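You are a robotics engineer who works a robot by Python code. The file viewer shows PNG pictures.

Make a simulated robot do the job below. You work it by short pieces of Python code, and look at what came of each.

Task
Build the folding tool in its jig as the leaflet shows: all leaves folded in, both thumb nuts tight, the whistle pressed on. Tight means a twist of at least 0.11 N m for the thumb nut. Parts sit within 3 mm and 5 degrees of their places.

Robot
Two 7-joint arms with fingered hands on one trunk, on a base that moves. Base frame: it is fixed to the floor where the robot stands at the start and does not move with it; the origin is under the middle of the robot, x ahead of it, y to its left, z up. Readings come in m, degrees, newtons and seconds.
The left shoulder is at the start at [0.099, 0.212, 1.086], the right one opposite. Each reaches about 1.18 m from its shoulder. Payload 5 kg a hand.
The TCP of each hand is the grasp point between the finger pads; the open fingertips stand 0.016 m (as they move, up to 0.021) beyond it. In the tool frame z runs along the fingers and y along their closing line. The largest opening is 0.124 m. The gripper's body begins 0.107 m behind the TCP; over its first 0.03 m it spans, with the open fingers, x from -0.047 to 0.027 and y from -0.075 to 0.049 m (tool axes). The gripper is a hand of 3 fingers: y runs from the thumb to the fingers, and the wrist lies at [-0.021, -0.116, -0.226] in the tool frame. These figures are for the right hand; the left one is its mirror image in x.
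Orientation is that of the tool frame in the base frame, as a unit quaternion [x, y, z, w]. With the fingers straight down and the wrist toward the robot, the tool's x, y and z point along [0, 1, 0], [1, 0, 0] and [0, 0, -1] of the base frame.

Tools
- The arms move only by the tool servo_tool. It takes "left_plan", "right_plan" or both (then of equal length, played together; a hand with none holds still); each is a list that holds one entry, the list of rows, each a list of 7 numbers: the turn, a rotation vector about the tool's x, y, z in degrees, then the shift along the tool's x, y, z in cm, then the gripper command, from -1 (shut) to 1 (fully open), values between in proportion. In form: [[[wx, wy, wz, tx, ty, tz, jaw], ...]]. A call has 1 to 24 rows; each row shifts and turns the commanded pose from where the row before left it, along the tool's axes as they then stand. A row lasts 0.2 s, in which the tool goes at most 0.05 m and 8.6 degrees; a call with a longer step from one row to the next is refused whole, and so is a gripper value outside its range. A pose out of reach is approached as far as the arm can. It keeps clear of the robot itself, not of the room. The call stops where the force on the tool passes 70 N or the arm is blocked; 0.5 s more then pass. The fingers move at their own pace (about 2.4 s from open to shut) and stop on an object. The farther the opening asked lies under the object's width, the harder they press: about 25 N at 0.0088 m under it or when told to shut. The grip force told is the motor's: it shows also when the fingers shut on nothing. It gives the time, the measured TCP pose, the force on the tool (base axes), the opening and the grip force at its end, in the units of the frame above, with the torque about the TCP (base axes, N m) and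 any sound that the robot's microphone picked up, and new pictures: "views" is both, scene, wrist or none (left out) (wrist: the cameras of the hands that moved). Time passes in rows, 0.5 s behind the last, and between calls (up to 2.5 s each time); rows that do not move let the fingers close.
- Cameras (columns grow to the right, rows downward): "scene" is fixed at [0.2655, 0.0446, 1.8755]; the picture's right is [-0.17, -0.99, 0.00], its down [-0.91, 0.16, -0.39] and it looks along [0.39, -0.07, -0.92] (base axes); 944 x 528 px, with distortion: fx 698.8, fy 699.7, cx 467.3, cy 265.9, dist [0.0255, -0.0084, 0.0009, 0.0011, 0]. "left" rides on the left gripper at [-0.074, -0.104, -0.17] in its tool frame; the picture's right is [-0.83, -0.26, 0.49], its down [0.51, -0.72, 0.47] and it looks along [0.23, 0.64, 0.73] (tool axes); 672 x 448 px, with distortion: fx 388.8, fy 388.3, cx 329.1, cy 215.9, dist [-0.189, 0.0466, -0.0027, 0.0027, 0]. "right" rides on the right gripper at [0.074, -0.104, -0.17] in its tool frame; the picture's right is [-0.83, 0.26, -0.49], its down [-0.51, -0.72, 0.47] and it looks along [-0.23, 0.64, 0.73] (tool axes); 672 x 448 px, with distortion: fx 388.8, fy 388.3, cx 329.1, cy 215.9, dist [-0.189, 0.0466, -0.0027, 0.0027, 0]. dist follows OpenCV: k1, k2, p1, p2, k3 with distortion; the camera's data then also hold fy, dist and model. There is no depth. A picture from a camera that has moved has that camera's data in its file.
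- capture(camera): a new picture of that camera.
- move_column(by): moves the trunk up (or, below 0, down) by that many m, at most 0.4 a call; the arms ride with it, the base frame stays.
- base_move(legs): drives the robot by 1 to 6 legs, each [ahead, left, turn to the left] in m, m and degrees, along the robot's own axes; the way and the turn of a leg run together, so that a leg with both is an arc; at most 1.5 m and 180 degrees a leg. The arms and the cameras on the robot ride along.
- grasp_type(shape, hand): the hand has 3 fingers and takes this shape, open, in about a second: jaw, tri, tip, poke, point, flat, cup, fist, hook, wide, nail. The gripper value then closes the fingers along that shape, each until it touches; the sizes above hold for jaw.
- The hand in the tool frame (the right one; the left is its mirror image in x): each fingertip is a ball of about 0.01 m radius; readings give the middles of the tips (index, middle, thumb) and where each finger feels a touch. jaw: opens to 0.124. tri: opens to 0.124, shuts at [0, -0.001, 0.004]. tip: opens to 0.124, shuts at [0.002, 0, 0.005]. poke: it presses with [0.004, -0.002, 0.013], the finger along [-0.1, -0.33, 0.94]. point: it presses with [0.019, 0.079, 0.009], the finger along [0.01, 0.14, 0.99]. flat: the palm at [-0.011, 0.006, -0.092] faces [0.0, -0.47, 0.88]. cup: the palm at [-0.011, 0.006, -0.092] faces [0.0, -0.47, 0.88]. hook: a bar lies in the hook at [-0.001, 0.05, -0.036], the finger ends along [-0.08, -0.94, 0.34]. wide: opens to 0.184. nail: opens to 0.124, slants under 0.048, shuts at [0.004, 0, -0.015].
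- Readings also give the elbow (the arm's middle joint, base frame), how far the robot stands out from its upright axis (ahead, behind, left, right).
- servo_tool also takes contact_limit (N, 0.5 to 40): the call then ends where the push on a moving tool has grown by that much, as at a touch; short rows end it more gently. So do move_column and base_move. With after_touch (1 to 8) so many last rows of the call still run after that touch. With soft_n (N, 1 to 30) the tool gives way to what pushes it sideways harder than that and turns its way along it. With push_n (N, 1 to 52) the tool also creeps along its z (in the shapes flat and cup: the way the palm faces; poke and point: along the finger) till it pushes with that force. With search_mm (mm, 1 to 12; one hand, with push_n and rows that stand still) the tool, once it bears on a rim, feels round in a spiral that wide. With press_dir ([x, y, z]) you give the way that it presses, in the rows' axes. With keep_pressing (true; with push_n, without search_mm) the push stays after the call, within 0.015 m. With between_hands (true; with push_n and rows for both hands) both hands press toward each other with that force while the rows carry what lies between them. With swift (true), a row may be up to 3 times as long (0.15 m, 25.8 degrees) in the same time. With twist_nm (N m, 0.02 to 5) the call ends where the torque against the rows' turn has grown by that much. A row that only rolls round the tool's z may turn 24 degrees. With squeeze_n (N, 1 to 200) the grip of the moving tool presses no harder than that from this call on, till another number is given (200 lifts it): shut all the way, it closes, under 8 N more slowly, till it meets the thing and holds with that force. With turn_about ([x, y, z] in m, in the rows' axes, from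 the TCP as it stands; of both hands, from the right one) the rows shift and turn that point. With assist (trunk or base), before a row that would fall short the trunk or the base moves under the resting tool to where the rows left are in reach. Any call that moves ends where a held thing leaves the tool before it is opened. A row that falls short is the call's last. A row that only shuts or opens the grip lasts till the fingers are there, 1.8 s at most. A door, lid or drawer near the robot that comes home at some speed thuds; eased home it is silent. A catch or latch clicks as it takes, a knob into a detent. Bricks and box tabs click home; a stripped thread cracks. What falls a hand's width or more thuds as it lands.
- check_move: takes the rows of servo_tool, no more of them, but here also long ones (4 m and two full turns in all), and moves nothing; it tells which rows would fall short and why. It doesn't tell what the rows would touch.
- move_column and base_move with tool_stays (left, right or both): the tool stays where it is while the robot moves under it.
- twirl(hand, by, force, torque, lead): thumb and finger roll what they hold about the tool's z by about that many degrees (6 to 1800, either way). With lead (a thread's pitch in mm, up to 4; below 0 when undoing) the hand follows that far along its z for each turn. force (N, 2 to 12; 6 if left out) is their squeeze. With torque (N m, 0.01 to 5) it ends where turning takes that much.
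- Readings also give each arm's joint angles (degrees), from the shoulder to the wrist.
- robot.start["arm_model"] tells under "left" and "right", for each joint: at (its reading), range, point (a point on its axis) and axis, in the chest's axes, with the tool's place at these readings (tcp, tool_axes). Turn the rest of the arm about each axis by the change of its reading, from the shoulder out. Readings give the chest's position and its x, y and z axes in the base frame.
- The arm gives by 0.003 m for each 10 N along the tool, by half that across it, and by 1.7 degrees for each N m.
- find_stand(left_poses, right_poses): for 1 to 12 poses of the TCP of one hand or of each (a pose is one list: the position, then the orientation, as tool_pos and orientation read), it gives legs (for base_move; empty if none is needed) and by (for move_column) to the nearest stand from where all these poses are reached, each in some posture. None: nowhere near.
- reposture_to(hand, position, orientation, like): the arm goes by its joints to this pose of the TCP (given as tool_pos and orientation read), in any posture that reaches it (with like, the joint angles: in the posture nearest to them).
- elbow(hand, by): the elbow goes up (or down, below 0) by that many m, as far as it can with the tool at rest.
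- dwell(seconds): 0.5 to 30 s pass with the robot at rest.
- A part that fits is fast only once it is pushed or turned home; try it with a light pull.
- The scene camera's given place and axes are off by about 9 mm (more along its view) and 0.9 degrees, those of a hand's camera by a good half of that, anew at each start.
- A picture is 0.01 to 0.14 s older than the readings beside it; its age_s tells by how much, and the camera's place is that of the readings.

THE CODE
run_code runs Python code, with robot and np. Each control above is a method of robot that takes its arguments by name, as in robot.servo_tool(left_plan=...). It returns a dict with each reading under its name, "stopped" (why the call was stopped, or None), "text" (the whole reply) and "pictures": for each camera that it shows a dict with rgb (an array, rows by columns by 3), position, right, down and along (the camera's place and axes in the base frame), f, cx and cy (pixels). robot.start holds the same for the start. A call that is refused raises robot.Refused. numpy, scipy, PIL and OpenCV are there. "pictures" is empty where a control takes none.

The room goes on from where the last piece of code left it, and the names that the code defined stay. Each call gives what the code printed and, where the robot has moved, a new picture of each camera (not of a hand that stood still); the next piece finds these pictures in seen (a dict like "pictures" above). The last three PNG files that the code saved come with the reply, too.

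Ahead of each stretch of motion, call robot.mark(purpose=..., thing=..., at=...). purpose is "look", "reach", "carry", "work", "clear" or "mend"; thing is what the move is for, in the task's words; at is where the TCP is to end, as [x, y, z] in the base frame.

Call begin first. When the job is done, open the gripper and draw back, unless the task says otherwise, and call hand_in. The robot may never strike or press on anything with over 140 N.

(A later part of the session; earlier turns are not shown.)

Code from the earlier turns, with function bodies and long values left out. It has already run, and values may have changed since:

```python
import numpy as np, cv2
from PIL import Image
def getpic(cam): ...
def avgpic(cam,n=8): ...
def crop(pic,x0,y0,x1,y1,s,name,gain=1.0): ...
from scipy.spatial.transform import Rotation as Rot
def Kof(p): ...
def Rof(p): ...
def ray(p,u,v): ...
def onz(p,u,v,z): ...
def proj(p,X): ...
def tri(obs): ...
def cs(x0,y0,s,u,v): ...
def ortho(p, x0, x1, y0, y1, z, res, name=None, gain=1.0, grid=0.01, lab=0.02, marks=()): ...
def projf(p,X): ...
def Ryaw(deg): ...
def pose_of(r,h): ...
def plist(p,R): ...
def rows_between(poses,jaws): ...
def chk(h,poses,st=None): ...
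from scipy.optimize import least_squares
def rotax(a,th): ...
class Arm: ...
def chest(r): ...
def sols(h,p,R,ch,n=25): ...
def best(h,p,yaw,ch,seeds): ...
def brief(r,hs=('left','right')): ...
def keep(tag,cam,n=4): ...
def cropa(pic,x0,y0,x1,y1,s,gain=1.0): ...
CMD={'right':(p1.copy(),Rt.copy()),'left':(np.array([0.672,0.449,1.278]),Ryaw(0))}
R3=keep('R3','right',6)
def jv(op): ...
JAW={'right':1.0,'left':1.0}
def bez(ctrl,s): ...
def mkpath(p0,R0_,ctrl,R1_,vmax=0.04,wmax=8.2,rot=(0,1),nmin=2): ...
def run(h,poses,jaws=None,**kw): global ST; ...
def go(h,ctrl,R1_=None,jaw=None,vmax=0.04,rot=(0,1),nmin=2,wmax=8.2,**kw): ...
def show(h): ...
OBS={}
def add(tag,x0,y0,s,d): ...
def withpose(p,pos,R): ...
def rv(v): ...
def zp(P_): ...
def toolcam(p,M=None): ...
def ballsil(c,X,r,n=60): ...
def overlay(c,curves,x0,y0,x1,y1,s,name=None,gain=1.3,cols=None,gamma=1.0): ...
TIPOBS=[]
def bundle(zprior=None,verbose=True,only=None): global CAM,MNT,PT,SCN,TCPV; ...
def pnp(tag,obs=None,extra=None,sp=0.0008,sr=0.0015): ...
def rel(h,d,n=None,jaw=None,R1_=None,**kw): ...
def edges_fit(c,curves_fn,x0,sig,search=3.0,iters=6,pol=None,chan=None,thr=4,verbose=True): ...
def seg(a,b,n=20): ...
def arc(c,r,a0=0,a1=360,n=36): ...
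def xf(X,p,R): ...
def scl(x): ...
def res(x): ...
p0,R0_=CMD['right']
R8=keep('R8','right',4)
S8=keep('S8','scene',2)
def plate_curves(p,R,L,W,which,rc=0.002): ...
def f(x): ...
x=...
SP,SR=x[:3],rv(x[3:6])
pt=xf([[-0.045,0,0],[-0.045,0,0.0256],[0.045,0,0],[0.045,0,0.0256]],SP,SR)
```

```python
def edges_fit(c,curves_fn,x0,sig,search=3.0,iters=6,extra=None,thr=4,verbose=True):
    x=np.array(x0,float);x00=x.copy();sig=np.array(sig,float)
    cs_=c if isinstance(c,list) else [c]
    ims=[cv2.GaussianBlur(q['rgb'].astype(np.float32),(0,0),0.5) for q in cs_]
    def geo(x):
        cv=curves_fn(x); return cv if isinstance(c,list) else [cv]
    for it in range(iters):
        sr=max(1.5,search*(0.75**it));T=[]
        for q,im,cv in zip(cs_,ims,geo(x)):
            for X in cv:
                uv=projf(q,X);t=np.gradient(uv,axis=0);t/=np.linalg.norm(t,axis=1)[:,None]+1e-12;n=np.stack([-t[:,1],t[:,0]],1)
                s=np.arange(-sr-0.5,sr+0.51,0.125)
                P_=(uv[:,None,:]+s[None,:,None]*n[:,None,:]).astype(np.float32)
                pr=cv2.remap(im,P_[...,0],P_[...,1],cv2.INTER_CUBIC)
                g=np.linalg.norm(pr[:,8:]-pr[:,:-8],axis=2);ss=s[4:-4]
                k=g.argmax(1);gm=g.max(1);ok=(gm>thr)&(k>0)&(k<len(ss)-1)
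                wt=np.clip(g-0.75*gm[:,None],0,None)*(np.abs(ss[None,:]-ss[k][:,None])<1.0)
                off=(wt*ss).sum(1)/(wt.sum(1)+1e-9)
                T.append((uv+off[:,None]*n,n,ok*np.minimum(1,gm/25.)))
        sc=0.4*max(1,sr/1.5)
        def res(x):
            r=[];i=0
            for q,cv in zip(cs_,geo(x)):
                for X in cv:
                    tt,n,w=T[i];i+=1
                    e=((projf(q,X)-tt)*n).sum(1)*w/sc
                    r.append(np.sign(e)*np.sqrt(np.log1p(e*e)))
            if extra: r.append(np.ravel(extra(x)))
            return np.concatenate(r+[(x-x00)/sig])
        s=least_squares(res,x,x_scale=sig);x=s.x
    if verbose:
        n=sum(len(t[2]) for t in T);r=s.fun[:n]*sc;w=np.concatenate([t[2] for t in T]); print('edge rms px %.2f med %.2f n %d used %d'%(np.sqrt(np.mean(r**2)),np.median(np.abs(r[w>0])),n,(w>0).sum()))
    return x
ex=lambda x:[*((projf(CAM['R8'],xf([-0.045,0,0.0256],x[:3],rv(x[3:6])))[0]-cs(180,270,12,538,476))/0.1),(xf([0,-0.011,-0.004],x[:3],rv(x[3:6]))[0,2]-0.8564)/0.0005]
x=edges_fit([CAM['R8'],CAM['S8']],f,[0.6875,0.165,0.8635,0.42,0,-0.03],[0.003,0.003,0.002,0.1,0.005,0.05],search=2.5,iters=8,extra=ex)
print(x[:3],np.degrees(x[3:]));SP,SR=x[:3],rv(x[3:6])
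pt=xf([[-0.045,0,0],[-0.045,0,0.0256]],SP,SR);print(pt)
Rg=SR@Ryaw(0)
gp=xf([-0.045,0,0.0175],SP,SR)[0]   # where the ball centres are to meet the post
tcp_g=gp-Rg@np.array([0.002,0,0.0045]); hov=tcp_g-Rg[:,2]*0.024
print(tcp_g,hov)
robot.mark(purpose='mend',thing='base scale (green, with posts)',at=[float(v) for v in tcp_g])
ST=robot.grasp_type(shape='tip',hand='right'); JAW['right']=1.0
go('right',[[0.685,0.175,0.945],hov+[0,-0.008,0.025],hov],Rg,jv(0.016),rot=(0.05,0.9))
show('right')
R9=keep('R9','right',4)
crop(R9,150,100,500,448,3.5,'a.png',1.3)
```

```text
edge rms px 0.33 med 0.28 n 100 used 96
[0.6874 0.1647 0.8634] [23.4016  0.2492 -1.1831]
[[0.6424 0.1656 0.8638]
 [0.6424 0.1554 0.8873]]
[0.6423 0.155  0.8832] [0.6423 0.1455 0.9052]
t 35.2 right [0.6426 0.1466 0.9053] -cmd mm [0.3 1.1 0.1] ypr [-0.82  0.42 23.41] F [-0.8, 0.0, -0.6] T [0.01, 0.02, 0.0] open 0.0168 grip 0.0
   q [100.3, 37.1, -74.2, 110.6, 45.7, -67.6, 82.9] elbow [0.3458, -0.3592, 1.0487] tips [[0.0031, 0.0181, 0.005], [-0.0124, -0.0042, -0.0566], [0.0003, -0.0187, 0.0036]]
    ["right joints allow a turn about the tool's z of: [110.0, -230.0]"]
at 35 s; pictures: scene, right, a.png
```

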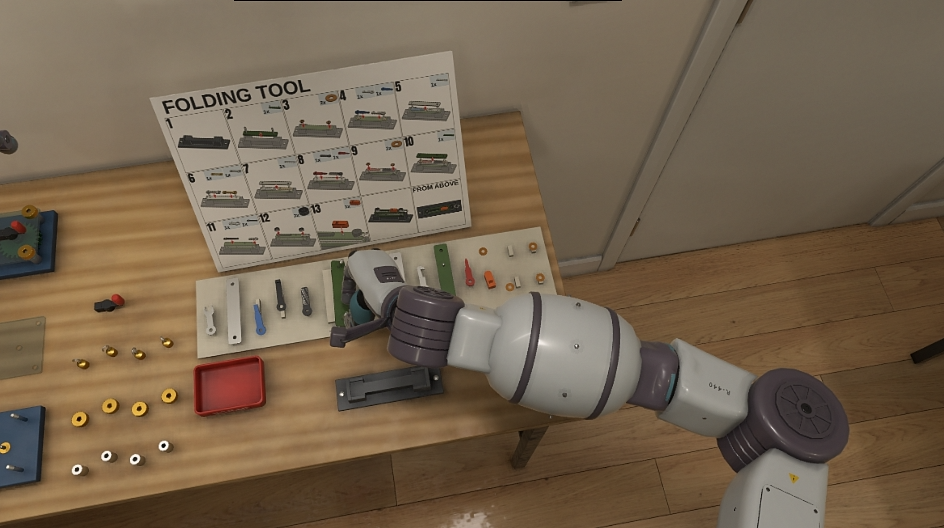

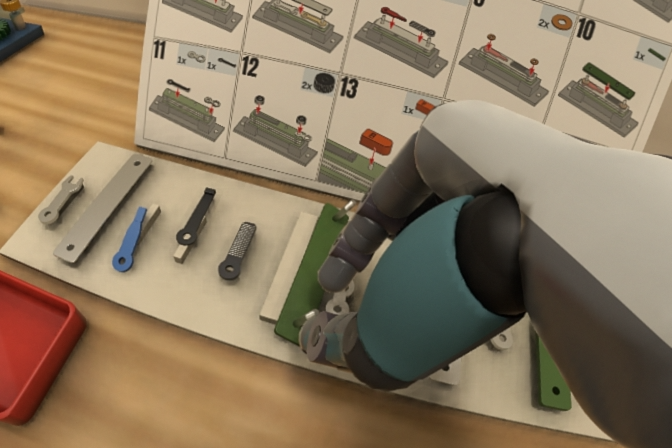

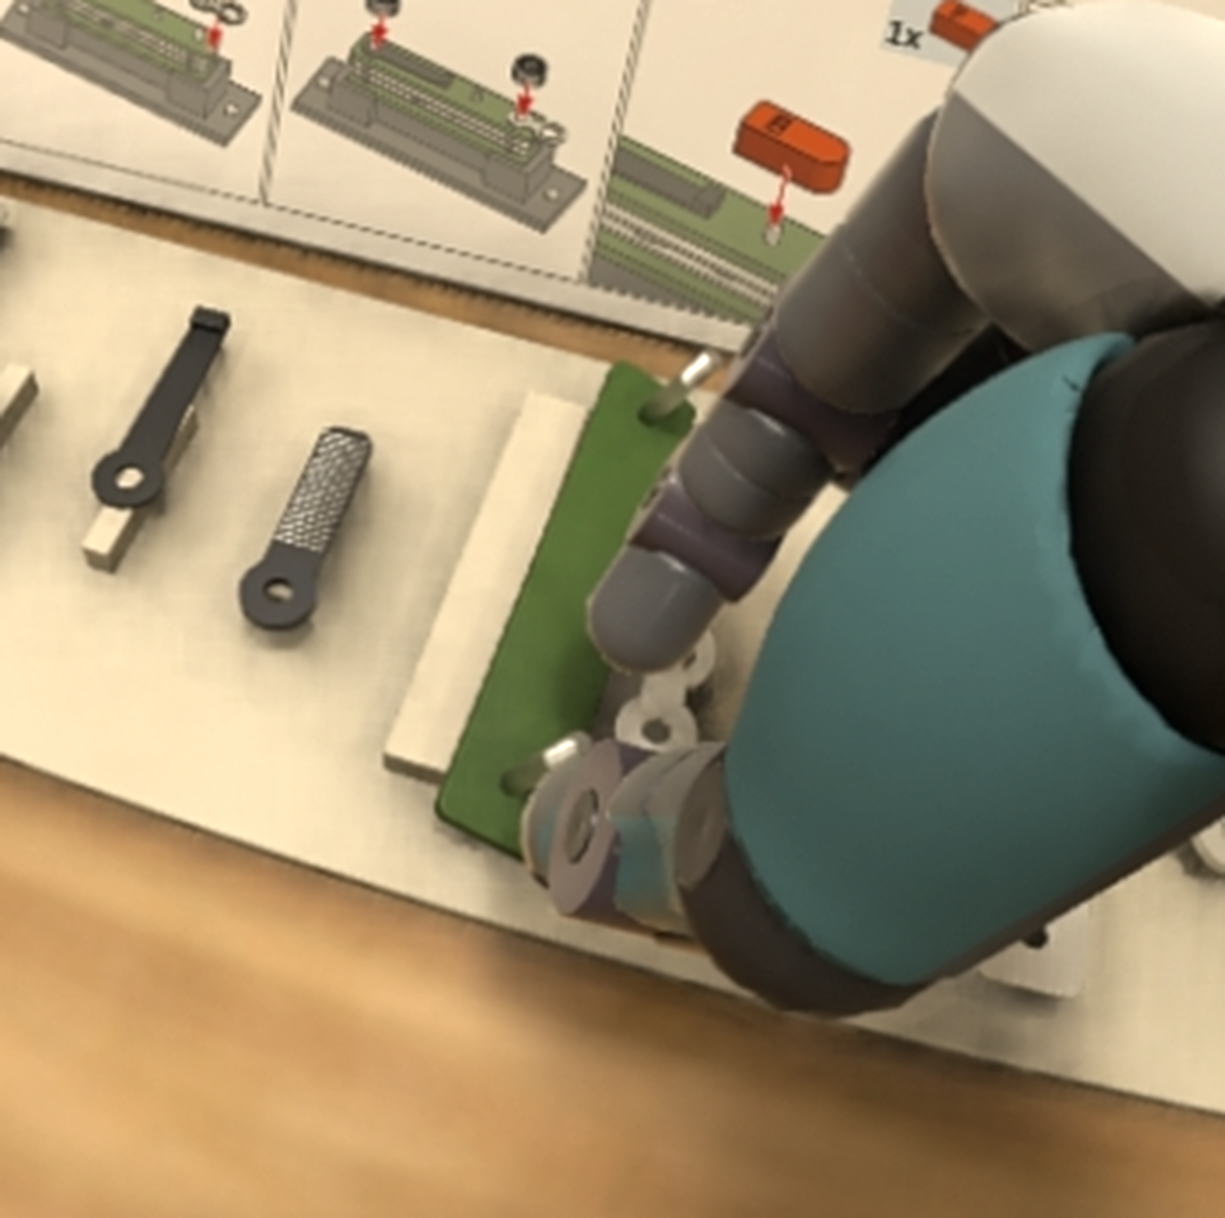

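```python
def ringfit(c,X0,ri=0.0026,ro=0.0075,oarc=(60,300),search=2.0,yaw=0.0,verbose=False,R=None,free_r=True):
    X0=np.array(X0,float);R=np.eye(3) if R is None else R
    def f(x):
        cv=[arc([0,0,0],x[2],n=24)]
        if ro: cv.append(arc([0,0,0],x[3],oarc[0]+yaw,oarc[1]+yaw,30))
        return [xf(q+[x[0],x[1],0],X0,R) for q in cv]
    x=edges_fit(c,f,[0,0,ri,ro or 0.007],[0.003,0.003,0.0002,0.0002],search=search,iters=5,verbose=verbose)
    return xf([x[0],x[1],0],X0,R)[0],x[2],x[3],f(x)
add('R9',150,100,3.5,dict(clip=(129,477),file=(278,591),ring=(657,733)))
add('R9',0,0,1,dict(wrench=(47.5,216),l1n=(70.5,247),l1f=(137,163),blue=(123,262),topn=(556,390.5),mFL=(98,142)))
pnp('R9')
ims=[]
for k in ('wrench','l1n','l1f','blue','clip','file','ring','topn','mFL'):
    u,v=np.round(projf(CAM['R9'],PT[k])[0]).astype(int)
    im=overlay(CAM['R9'],[PT[k]],u-15,v-15,u+15,v+15,10); ims.append(im);print(k,u-15,v-15,end='; ')
u,v=np.round(projf(CAM['R9'],pt[1])[0]).astype(int);ims.append(overlay(CAM['R9'],[seg(pt[0],pt[1],6)],u-22,v-10,u+8,v+20,10))
Image.fromarray(np.vstack([np.hstack(ims[:5]),np.hstack(ims[5:])])).save('a.png')
```

```text
R9 tcp [0.6429 0.1468 0.9054] d [ 0.31  0.22  0.14  0.07  0.08 -0.09] res [[0.2, 0.7], [0.5, 0.0], [0.1, -0.6], [-0.1, -1.9], [-0.3, 0.6], [0.3, 0.3], [-1.0, -1.1], [-0.2, 0.2], [0.1, 0.2]]
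wrench 32 199; l1n 55 233; l1f 122 148; blue 107 246; clip 172 222; file 215 254; ring 322 293; topn 541 376; mFL 83 127;
at 35 s; pictures: a.png
```

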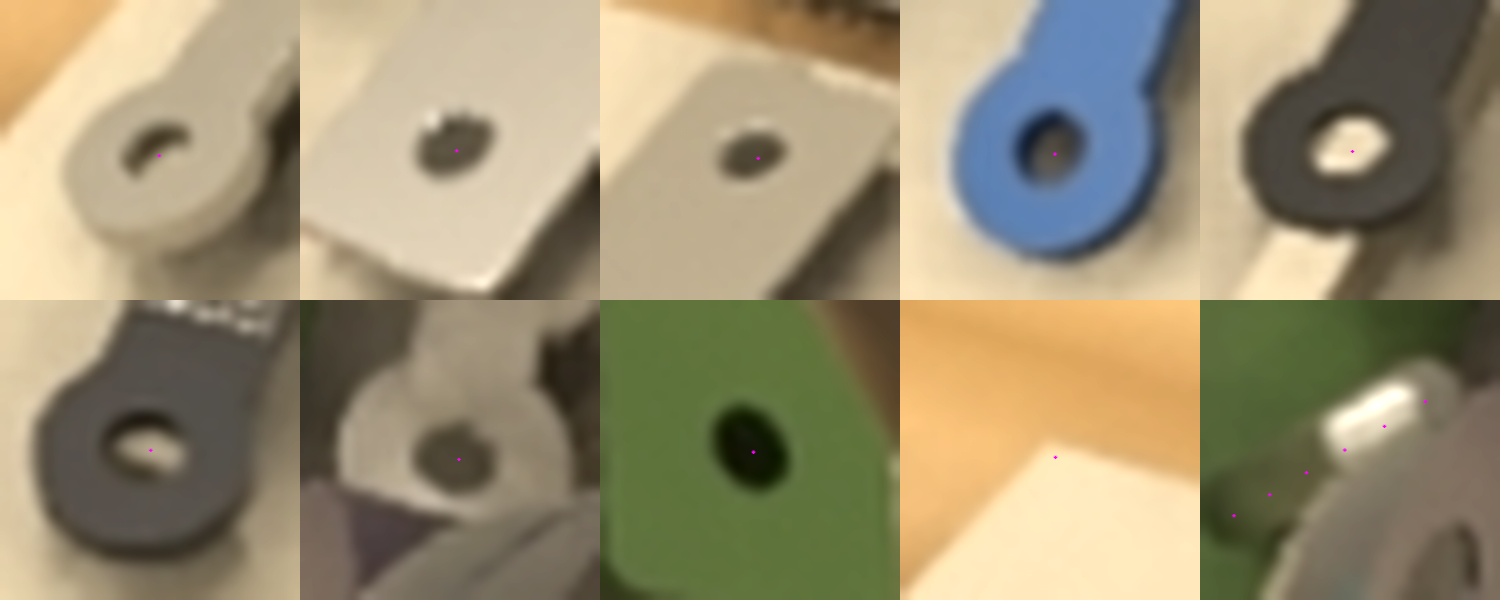

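```python
for k,(x0,y0,u,v) in dict(wrench=(32,199,158,156),l1n=(55,233,155,147),l1f=(122,148,153,156),blue=(107,246,150,148),clip=(172,222,150,144),file=(215,254,146,146),ring=(322,293,156,160),topn=(541,376,150,148),mFL=(83,127,148,141)).items(): OBS[('R9',k)]=cs(x0,y0,10,u,v)
u,v=np.round(projf(CAM['R9'],pt[1])[0]).astype(int)
OBS[('R9','postn2')]=cs(u-22,v-10,10,226,92);OBS[('R8','postn2')]=cs(180,270,12,538,476)
c=toolcam(R9);TIPOBS.append(('R9',R9['tips'][0],np.array(cs(150,100,3.5,643,614))))
bundle(zp,only=['postn2','blue','clip','file','ring','mFL','l1n','topn','wrench','jFL','sL'])
tp,tR=TCPV['R9'];print('post top in tool',tR.T@(PT['postn2']-tp))
```

```text
cost 58.4314159466794 mounts [[-0.5918  4.2065  0.0167  0.1733  0.3099 -0.0068]
 [-2.1247 -2.4543  2.5071  0.0788  0.355   0.0981]
 [-5.8776 -5.2611 31.9181  0.0427  0.3892  0.2088]]
L0 [-0.1625 -0.1429 -0.1653 -0.0152  0.0017 -0.0397] [0.7875 0.3394 1.1792]
R2 [-0.2108 -0.1473  0.1375 -0.0268 -0.0095  0.0647] [ 0.6098 -0.2671  1.194 ]
R3 [ 0.3222 -0.3946  0.0044  0.0429 -0.0325  0.1432] [0.5802 0.049  1.0201]
R4 [-0.6715  0.8544 -0.1545  0.0248  0.0033  0.0225] [0.6898 0.1954 0.8857]
R5 [ 0.2799 -0.1067 -0.1065  0.012   0.0174  0.0234] [0.6896 0.1841 0.9068]
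R6 [-0.5291  0.046   0.2917 -0.0605 -0.0486 -0.0333] [0.6912 0.1797 0.8857]
R7 [ 0.7623  0.2812  0.2348  0.0175 -0.0155 -0.0417] [0.6913 0.1821 0.8752]
R8 [ 0.1602 -0.2852 -0.2522 -0.0033  0.0298 -0.0611] [0.6917 0.1821 0.8994]
R9 [ 0.0624 -0.0088 -0.0269  0.0002  0.0767 -0.0543] [0.6427 0.1466 0.9053]
blue [0.6471 0.2936 0.8613] {'R3': [0.2, 0.6], 'R4': [0.4, -0.2], 'S0': [-0.2, 0.1], 'R5': [-0.1, 0.0], 'R6': [0.2, 0.4], 'R7': [0.2, -0.1], 'R8': [-0.2, -0.3], 'R9': [0.1, 0.1]}
clip [0.6794 0.2583 0.8652] {'R3': [0.3, 0.1], 'S0': [-0.2, -0.0], 'L0': [0.1, 0.2], 'R5': [0.2, 0.0], 'R6': [-0.4, -0.2], 'R7': [0.2, -0.1], 'R8': [0.1, 0.3], 'R9': [-0.1, 0.2]}
file [0.6644 0.2188 0.8672] {'R3': [0.3, 0.3], 'R4': [0.2, 0.0], 'S0': [-0.3, -0.0], 'L0': [-0.1, -0.2], 'R5': [-0.1, -0.2], 'R6': [-0.1, -0.1], 'R8': [-0.2, 0.1], 'R9': [0.1, -0.0]}
jFL [0.5488 0.1874 0.857 ] {'R3': [-0.1, -0.0], 'R4': [0.0, -0.0], 'S0': [0.1, -0.0]}
l1n [0.6406 0.3319 0.8667] {'R3': [-0.3, -0.3], 'R4': [0.0, 0.1], 'S0': [0.1, 0.0], 'R5': [0.2, 0.2], 'R6': [-0.1, 0.4], 'R7': [-0.2, 0.1], 'R8': [-0.2, -0.3], 'R9': [-0.2, -0.2]}
mFL [0.7506 0.3911 0.8569] {'R3': [-0.3, -0.2], 'S0': [0.0, -0.2], 'L0': [-0.1, -0.0], 'R9': [0.2, 0.7]}
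postn2 [0.6421 0.1552 0.888 ] {'R9': [0.1, 0.2], 'R8': [0.1, -0.0]}
ring [0.6598 0.1433 0.8653] {'R3': [0.0, 0.4], 'R4': [0.0, -0.5], 'S0': [-0.0, -0.2], 'R5': [-0.3, 0.1], 'R6': [-0.0, 0.0], 'R7': [0.1, 0.2], 'R8': [-0.0, 0.0], 'R9': [-0.1, -0.3]}
sL [0.5252 0.18   0.8594] {'R3': [0.0, 0.0], 'R4': [0.0, -0.1], 'S0': [0.0, -0.0]}
topn [ 0.6397 -0.0053  0.8688] {'R3': [0.1, -0.2], 'S0': [0.0, 0.2], 'R2': [0.1, -0.0], 'R9': [-0.0, 0.0]}
wrench [0.6581 0.3671 0.8681] {'R3': [-0.3, 0.1], 'R4': [-0.4, 0.4], 'S0': [0.2, 0.1], 'R5': [-0.2, -0.2], 'R6': [0.4, -0.2], 'R8': [0.4, 0.3], 'R9': [-0.2, -0.2]}
[[0.6, -0.9], [-2.7, 0.5], [0.6, 0.6], [0.3, -0.2], [-0.8, 0.1], [1.1, -0.0], [-0.2, -0.1]]
post top in tool [ 0.0011 -0.0005  0.0193]
at 35 s; pictures: none, as the robot has not moved
```

```python
d=tR@np.array([-0.0006,-0.0005,0.023])
rel('right',d,[0.15,0.45,0.75,0.93,1.0],jaw=jv(0.012),contact_limit=3)
show('right')
if not ST['stopped']:
    rel('right',[0,0,0],1,jaw=-1,squeeze_n=20)
    show('right')
R10=keep('R10','right',3)
crop(R10,230,170,430,370,6,'a.png',1.3)
```

```text
t 36.9 right [0.6398 0.1541 0.8836] -cmd mm [-2.  -0.  -0.2] ypr [-0.82  0.42 23.41] F [-0.2, -0.5, 0.2] T [-0.01, 0.02, -0.04] open 0.0108 grip 0.0
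   q [99.4, 36.4, -75.5, 110.1, 43.7, -66.5, 84.0] elbow [0.3449, -0.3578, 1.0407] tips [[0.0029, 0.0169, 0.0051], [-0.0124, -0.0042, -0.0566], [-0.0003, -0.0156, 0.0039]]
    ["right joints allow a turn about the tool's z of: [110.0, -50.0]"]
t 38.2 right [0.6397 0.154  0.8836] -cmd mm [-2.1 -0.1 -0.2] ypr [-0.82  0.42 23.41] F [0.1, 0.2, 0.1] T [0.02, -0.01, 0.02] open 0.0012 grip 20.0
   q [99.3, 36.4, -75.5, 110.1, 43.6, -66.6, 84.1] elbow [0.3449, -0.3578, 1.0407] tips [[0.0038, 0.0099, 0.0045], [-0.0119, -0.0049, -0.0636], [-0.0005, -0.0093, 0.0031]]
    ['left_mean force: [0.02, -0.09, 0.03]', 'right_mean force: [0.37, 0.24, 0.04]', 'right_touch: [[0.0019, 0.0031, 0.0052], -, [0.0008, -0.0011, 0.0031]]', "right joints allow a turn about the tool's z of: [110.0, -50.0]"]
at 38 s; pictures: scene, right, a.png
```

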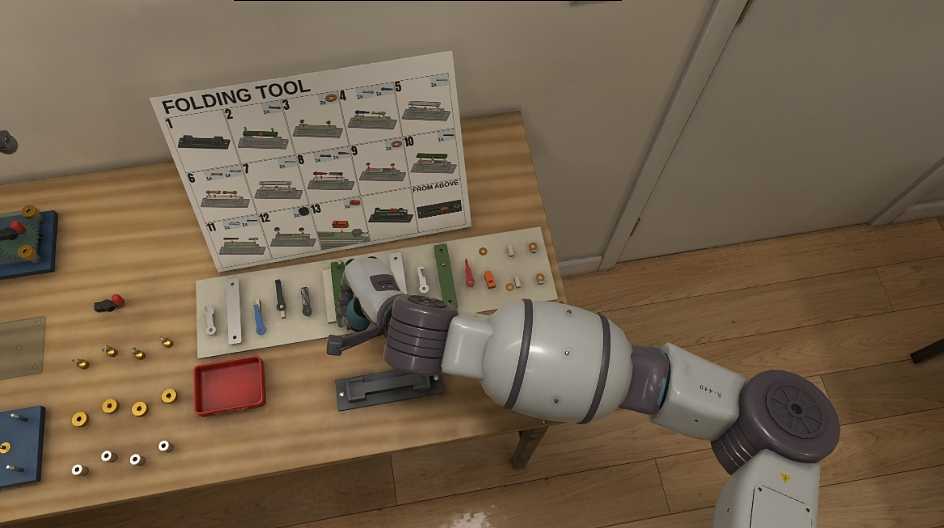

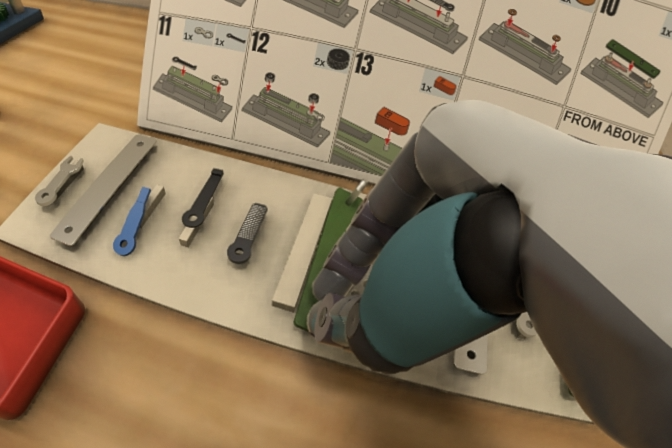

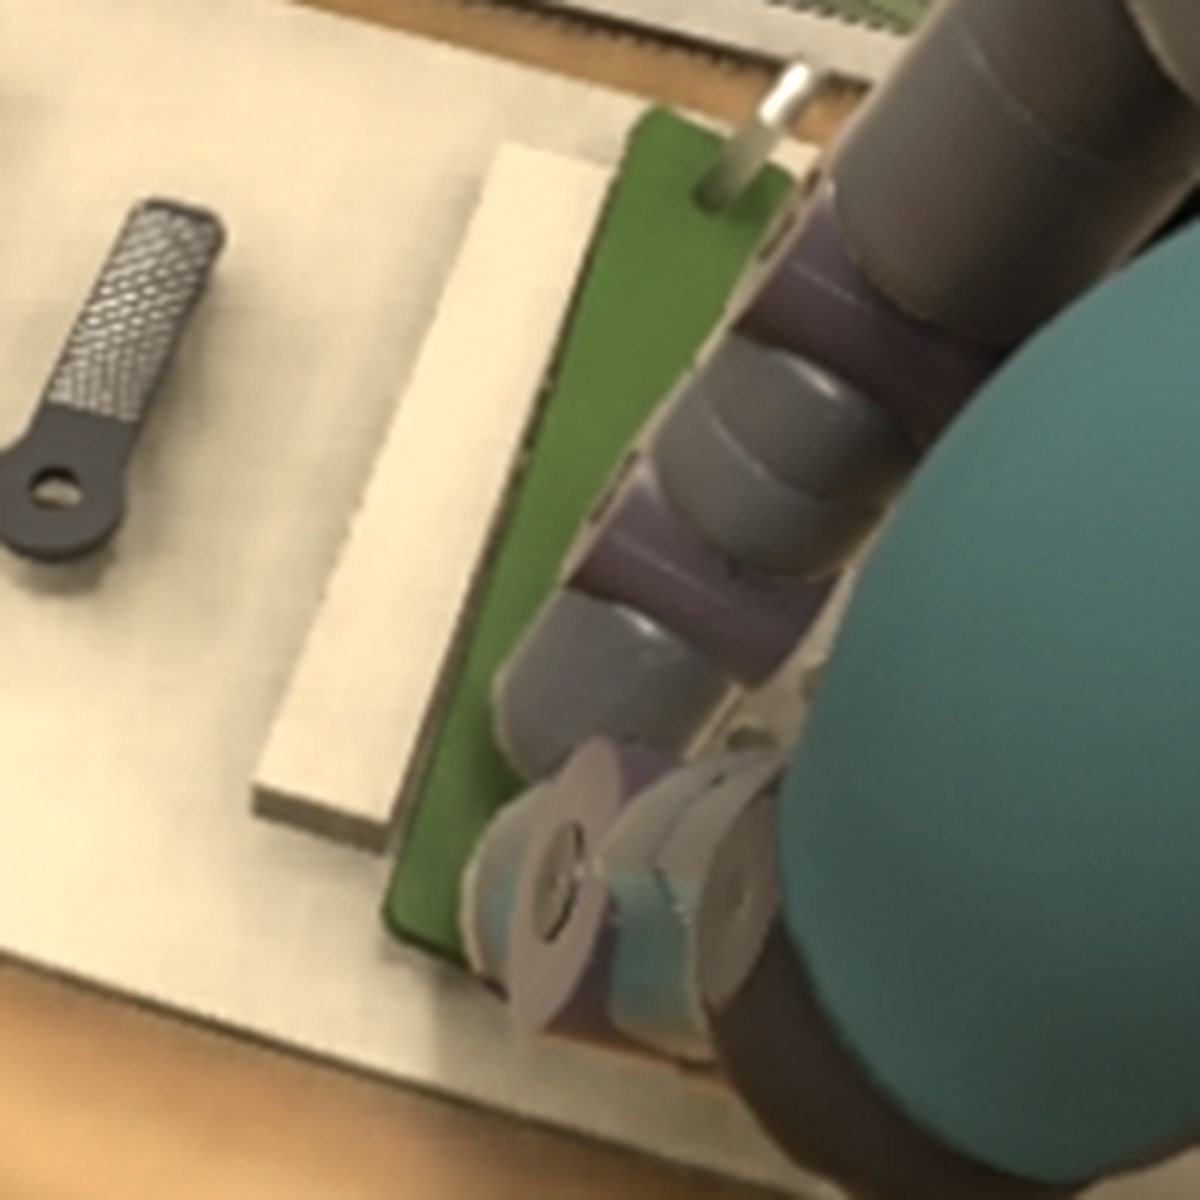

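```python
robot.mark(purpose='carry',thing='base scale (green, with posts)',at=[0.642,0.17,0.925])
p0,R0_=CMD['right'];R1_=Ryaw(0)
rvv=Rot.from_matrix(R1_@R0_.T).as_rotvec()
piv=np.array([0.0015,0.001,0.022])  # post foot in the tool frame
b0=p0+R0_@piv
ps=[(p0,R0_)]
for dz,dy,f_ in ((0.001,0,0),(0.004,0.0003,0.05),(0.009,0.0015,0.18),(0.016,0.003,0.38),(0.023,0.004,0.6),(0.029,0.005,0.8),(0.034,0.005,0.94),(0.036,0.005,1)):
    R_=rv(rvv*f_)@R0_;ps.append((b0+[0,dy,dz]-R_@piv,R_))
run('right',ps)
show('right')
R11=keep('R11','right',4)
crop(R11,230,170,430,370,6,'a.png',1.3)
S11=keep('S11','scene',2)
crop(S11,270,230,390,340,8,'b.png',1.4)
```

```text
t 40.2 right [0.6432 0.1687 0.9225] -cmd mm [1.4 1.  0.3] ypr [-0.16  0.24 -0.08] F [-0.7, 0.0, -0.2] T [-0.01, 0.03, -0.01] open 0.0 grip 20.4
   q [110.5, 25.7, -81.5, 105.3, 45.8, -88.3, 77.2] elbow [0.4038, -0.2748, 1.1061] tips [[0.0029, 0.0091, 0.0057], [-0.0138, -0.0034, -0.0717], [0.0005, -0.0079, 0.0027]]
    ['right_touch: [[0.0025, 0.0041, 0.0052], -, [0.0008, -0.0013, 0.0046]]', "right joints allow a turn about the tool's z of: [110.0, -230.0]"]
at 40 s; pictures: scene, right, a.png, b.png
```

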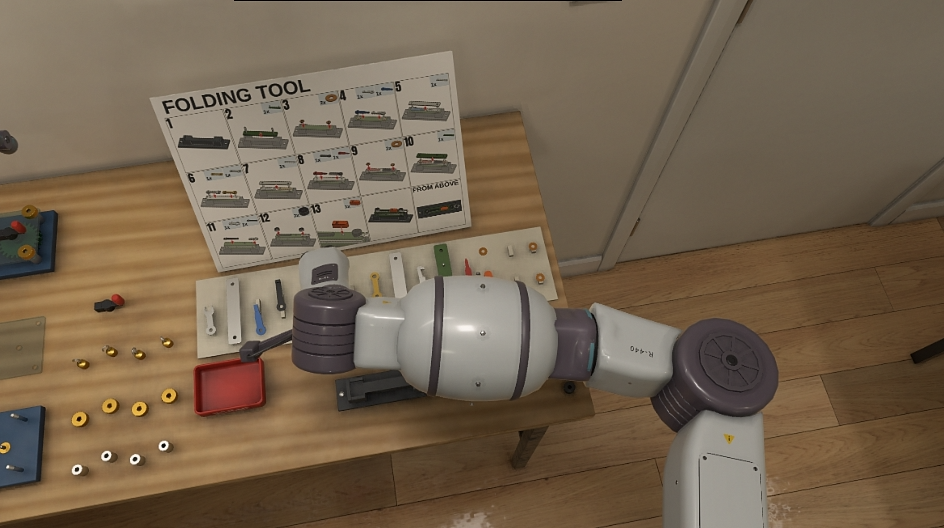

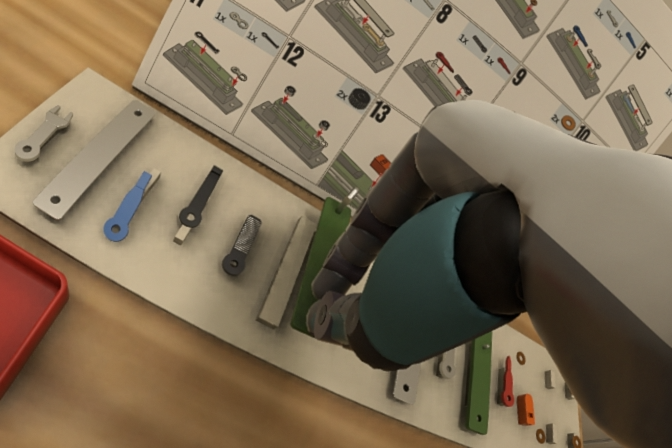

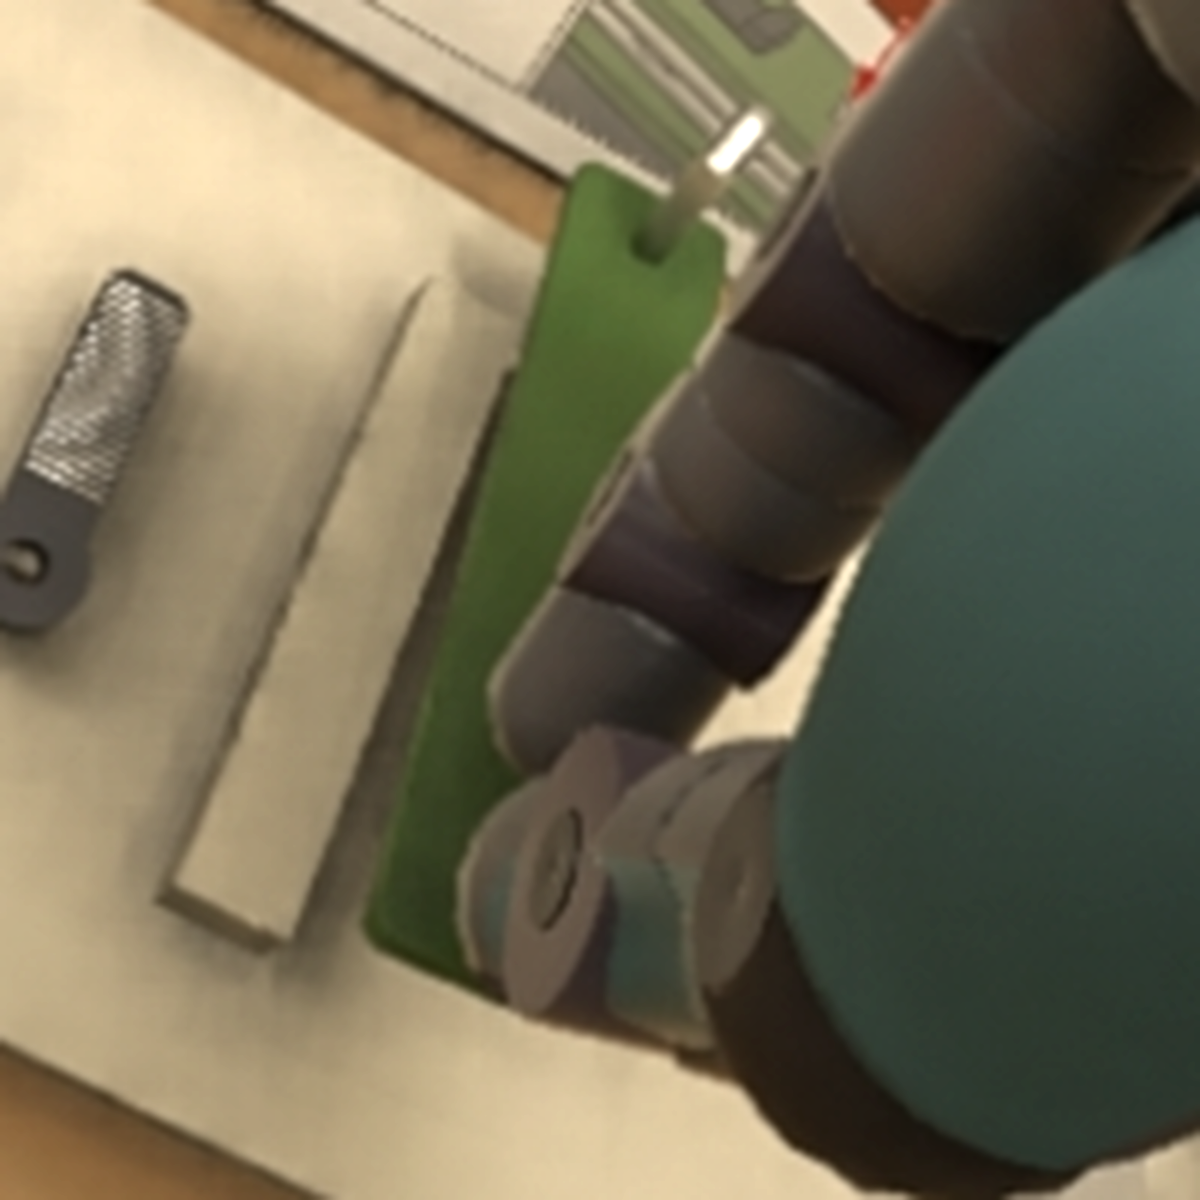

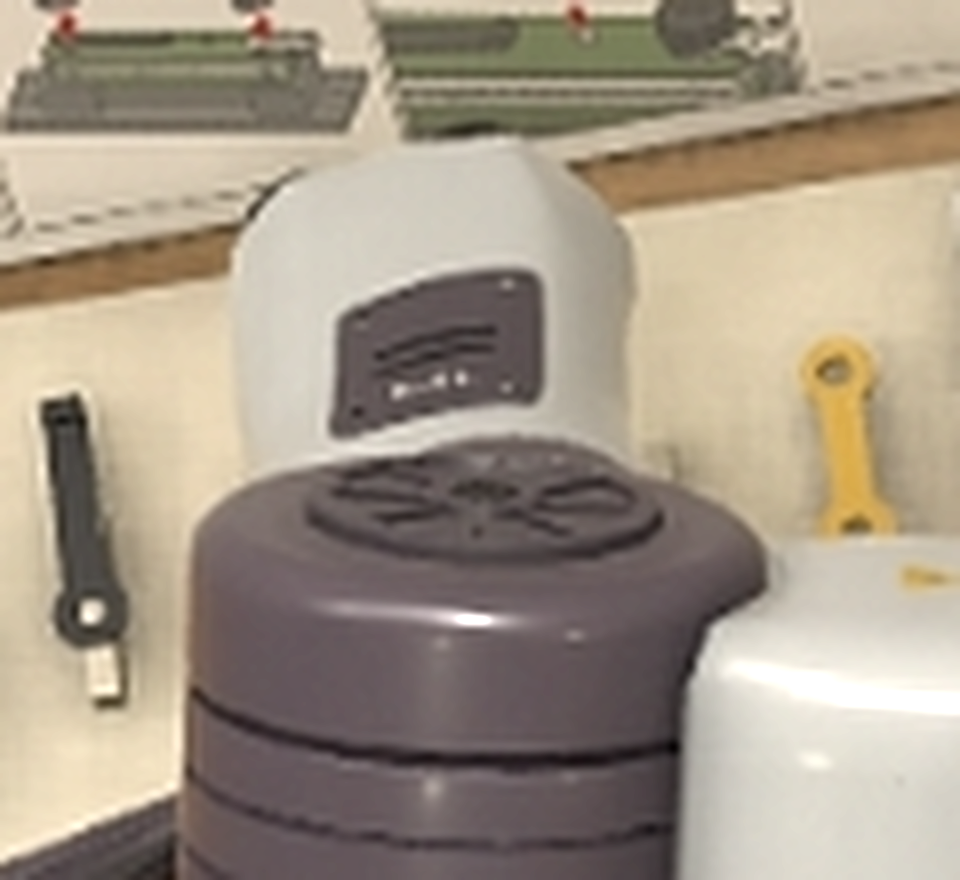

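```python
def fit_scale_in_hand(p,x0,top_uv,verbose=True):
    c=toolcam(p)
    # scale frame: x along its length (held post at -0.045), z up; in the tool frame
    B=np.array([[0,1,0],[1,0,0],[0,0,-1.]]).T
    def PR(x):
        R=rv(x[3:6])@B; return x[:3]+R@np.array([0.045,0,0]),R
    f=lambda x:plate_curves(*PR(x),0.112,0.022,[('L',0,40),('N',8,12),('F',9,12),('F',0,3)])
    ex=lambda x:[*((projf(c,xf([0.045,0,0.0256],*PR(x)))[0]-top_uv)/0.3),*((xf([-0.045,0,0.017],*PR(x))[0,:2]-[0.0016,0.0013])/0.0005)]
    x=edges_fit(c,f,x0,[0.003,0.003,0.003,0.1,0.1,0.1],search=3,iters=8,extra=ex)
    print('foot',x[:3],'turn',np.degrees(x[3:]))
    return x,PR(x),overlay(c,f(x)+[xf(seg([0.045,0,0],[0.045,0,0.0256],5),*PR(x))],270,170,390,350,6)
x10,PR10,i1=fit_scale_in_hand(R10,[0.0016,0.001,0.022,0,0,0],cs(230,170,6,805,72))
x11,PR11,i2=fit_scale_in_hand(R11,[0.0016,-0.001,0.022,0.09,0,-0.04],cs(230,170,6,758,120))
Image.fromarray(np.hstack([i1,i2])).save('a.png')
crop(R3,30,275,250,448,7,'b.png',2.0)
crop(R8,0,140,110,300,8,'c.png',2.0)
```

```text
edge rms px 0.20 med 0.10 n 50 used 47
foot [0.0012 0.0014 0.0245] turn [-0.3762 -4.3859 -0.8965]
edge rms px 0.21 med 0.15 n 50 used 35
foot [ 0.0019 -0.0009  0.023 ] turn [ 7.0768  0.8206 -1.6792]
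at 40 s; pictures: a.png, b.png, c.png
```

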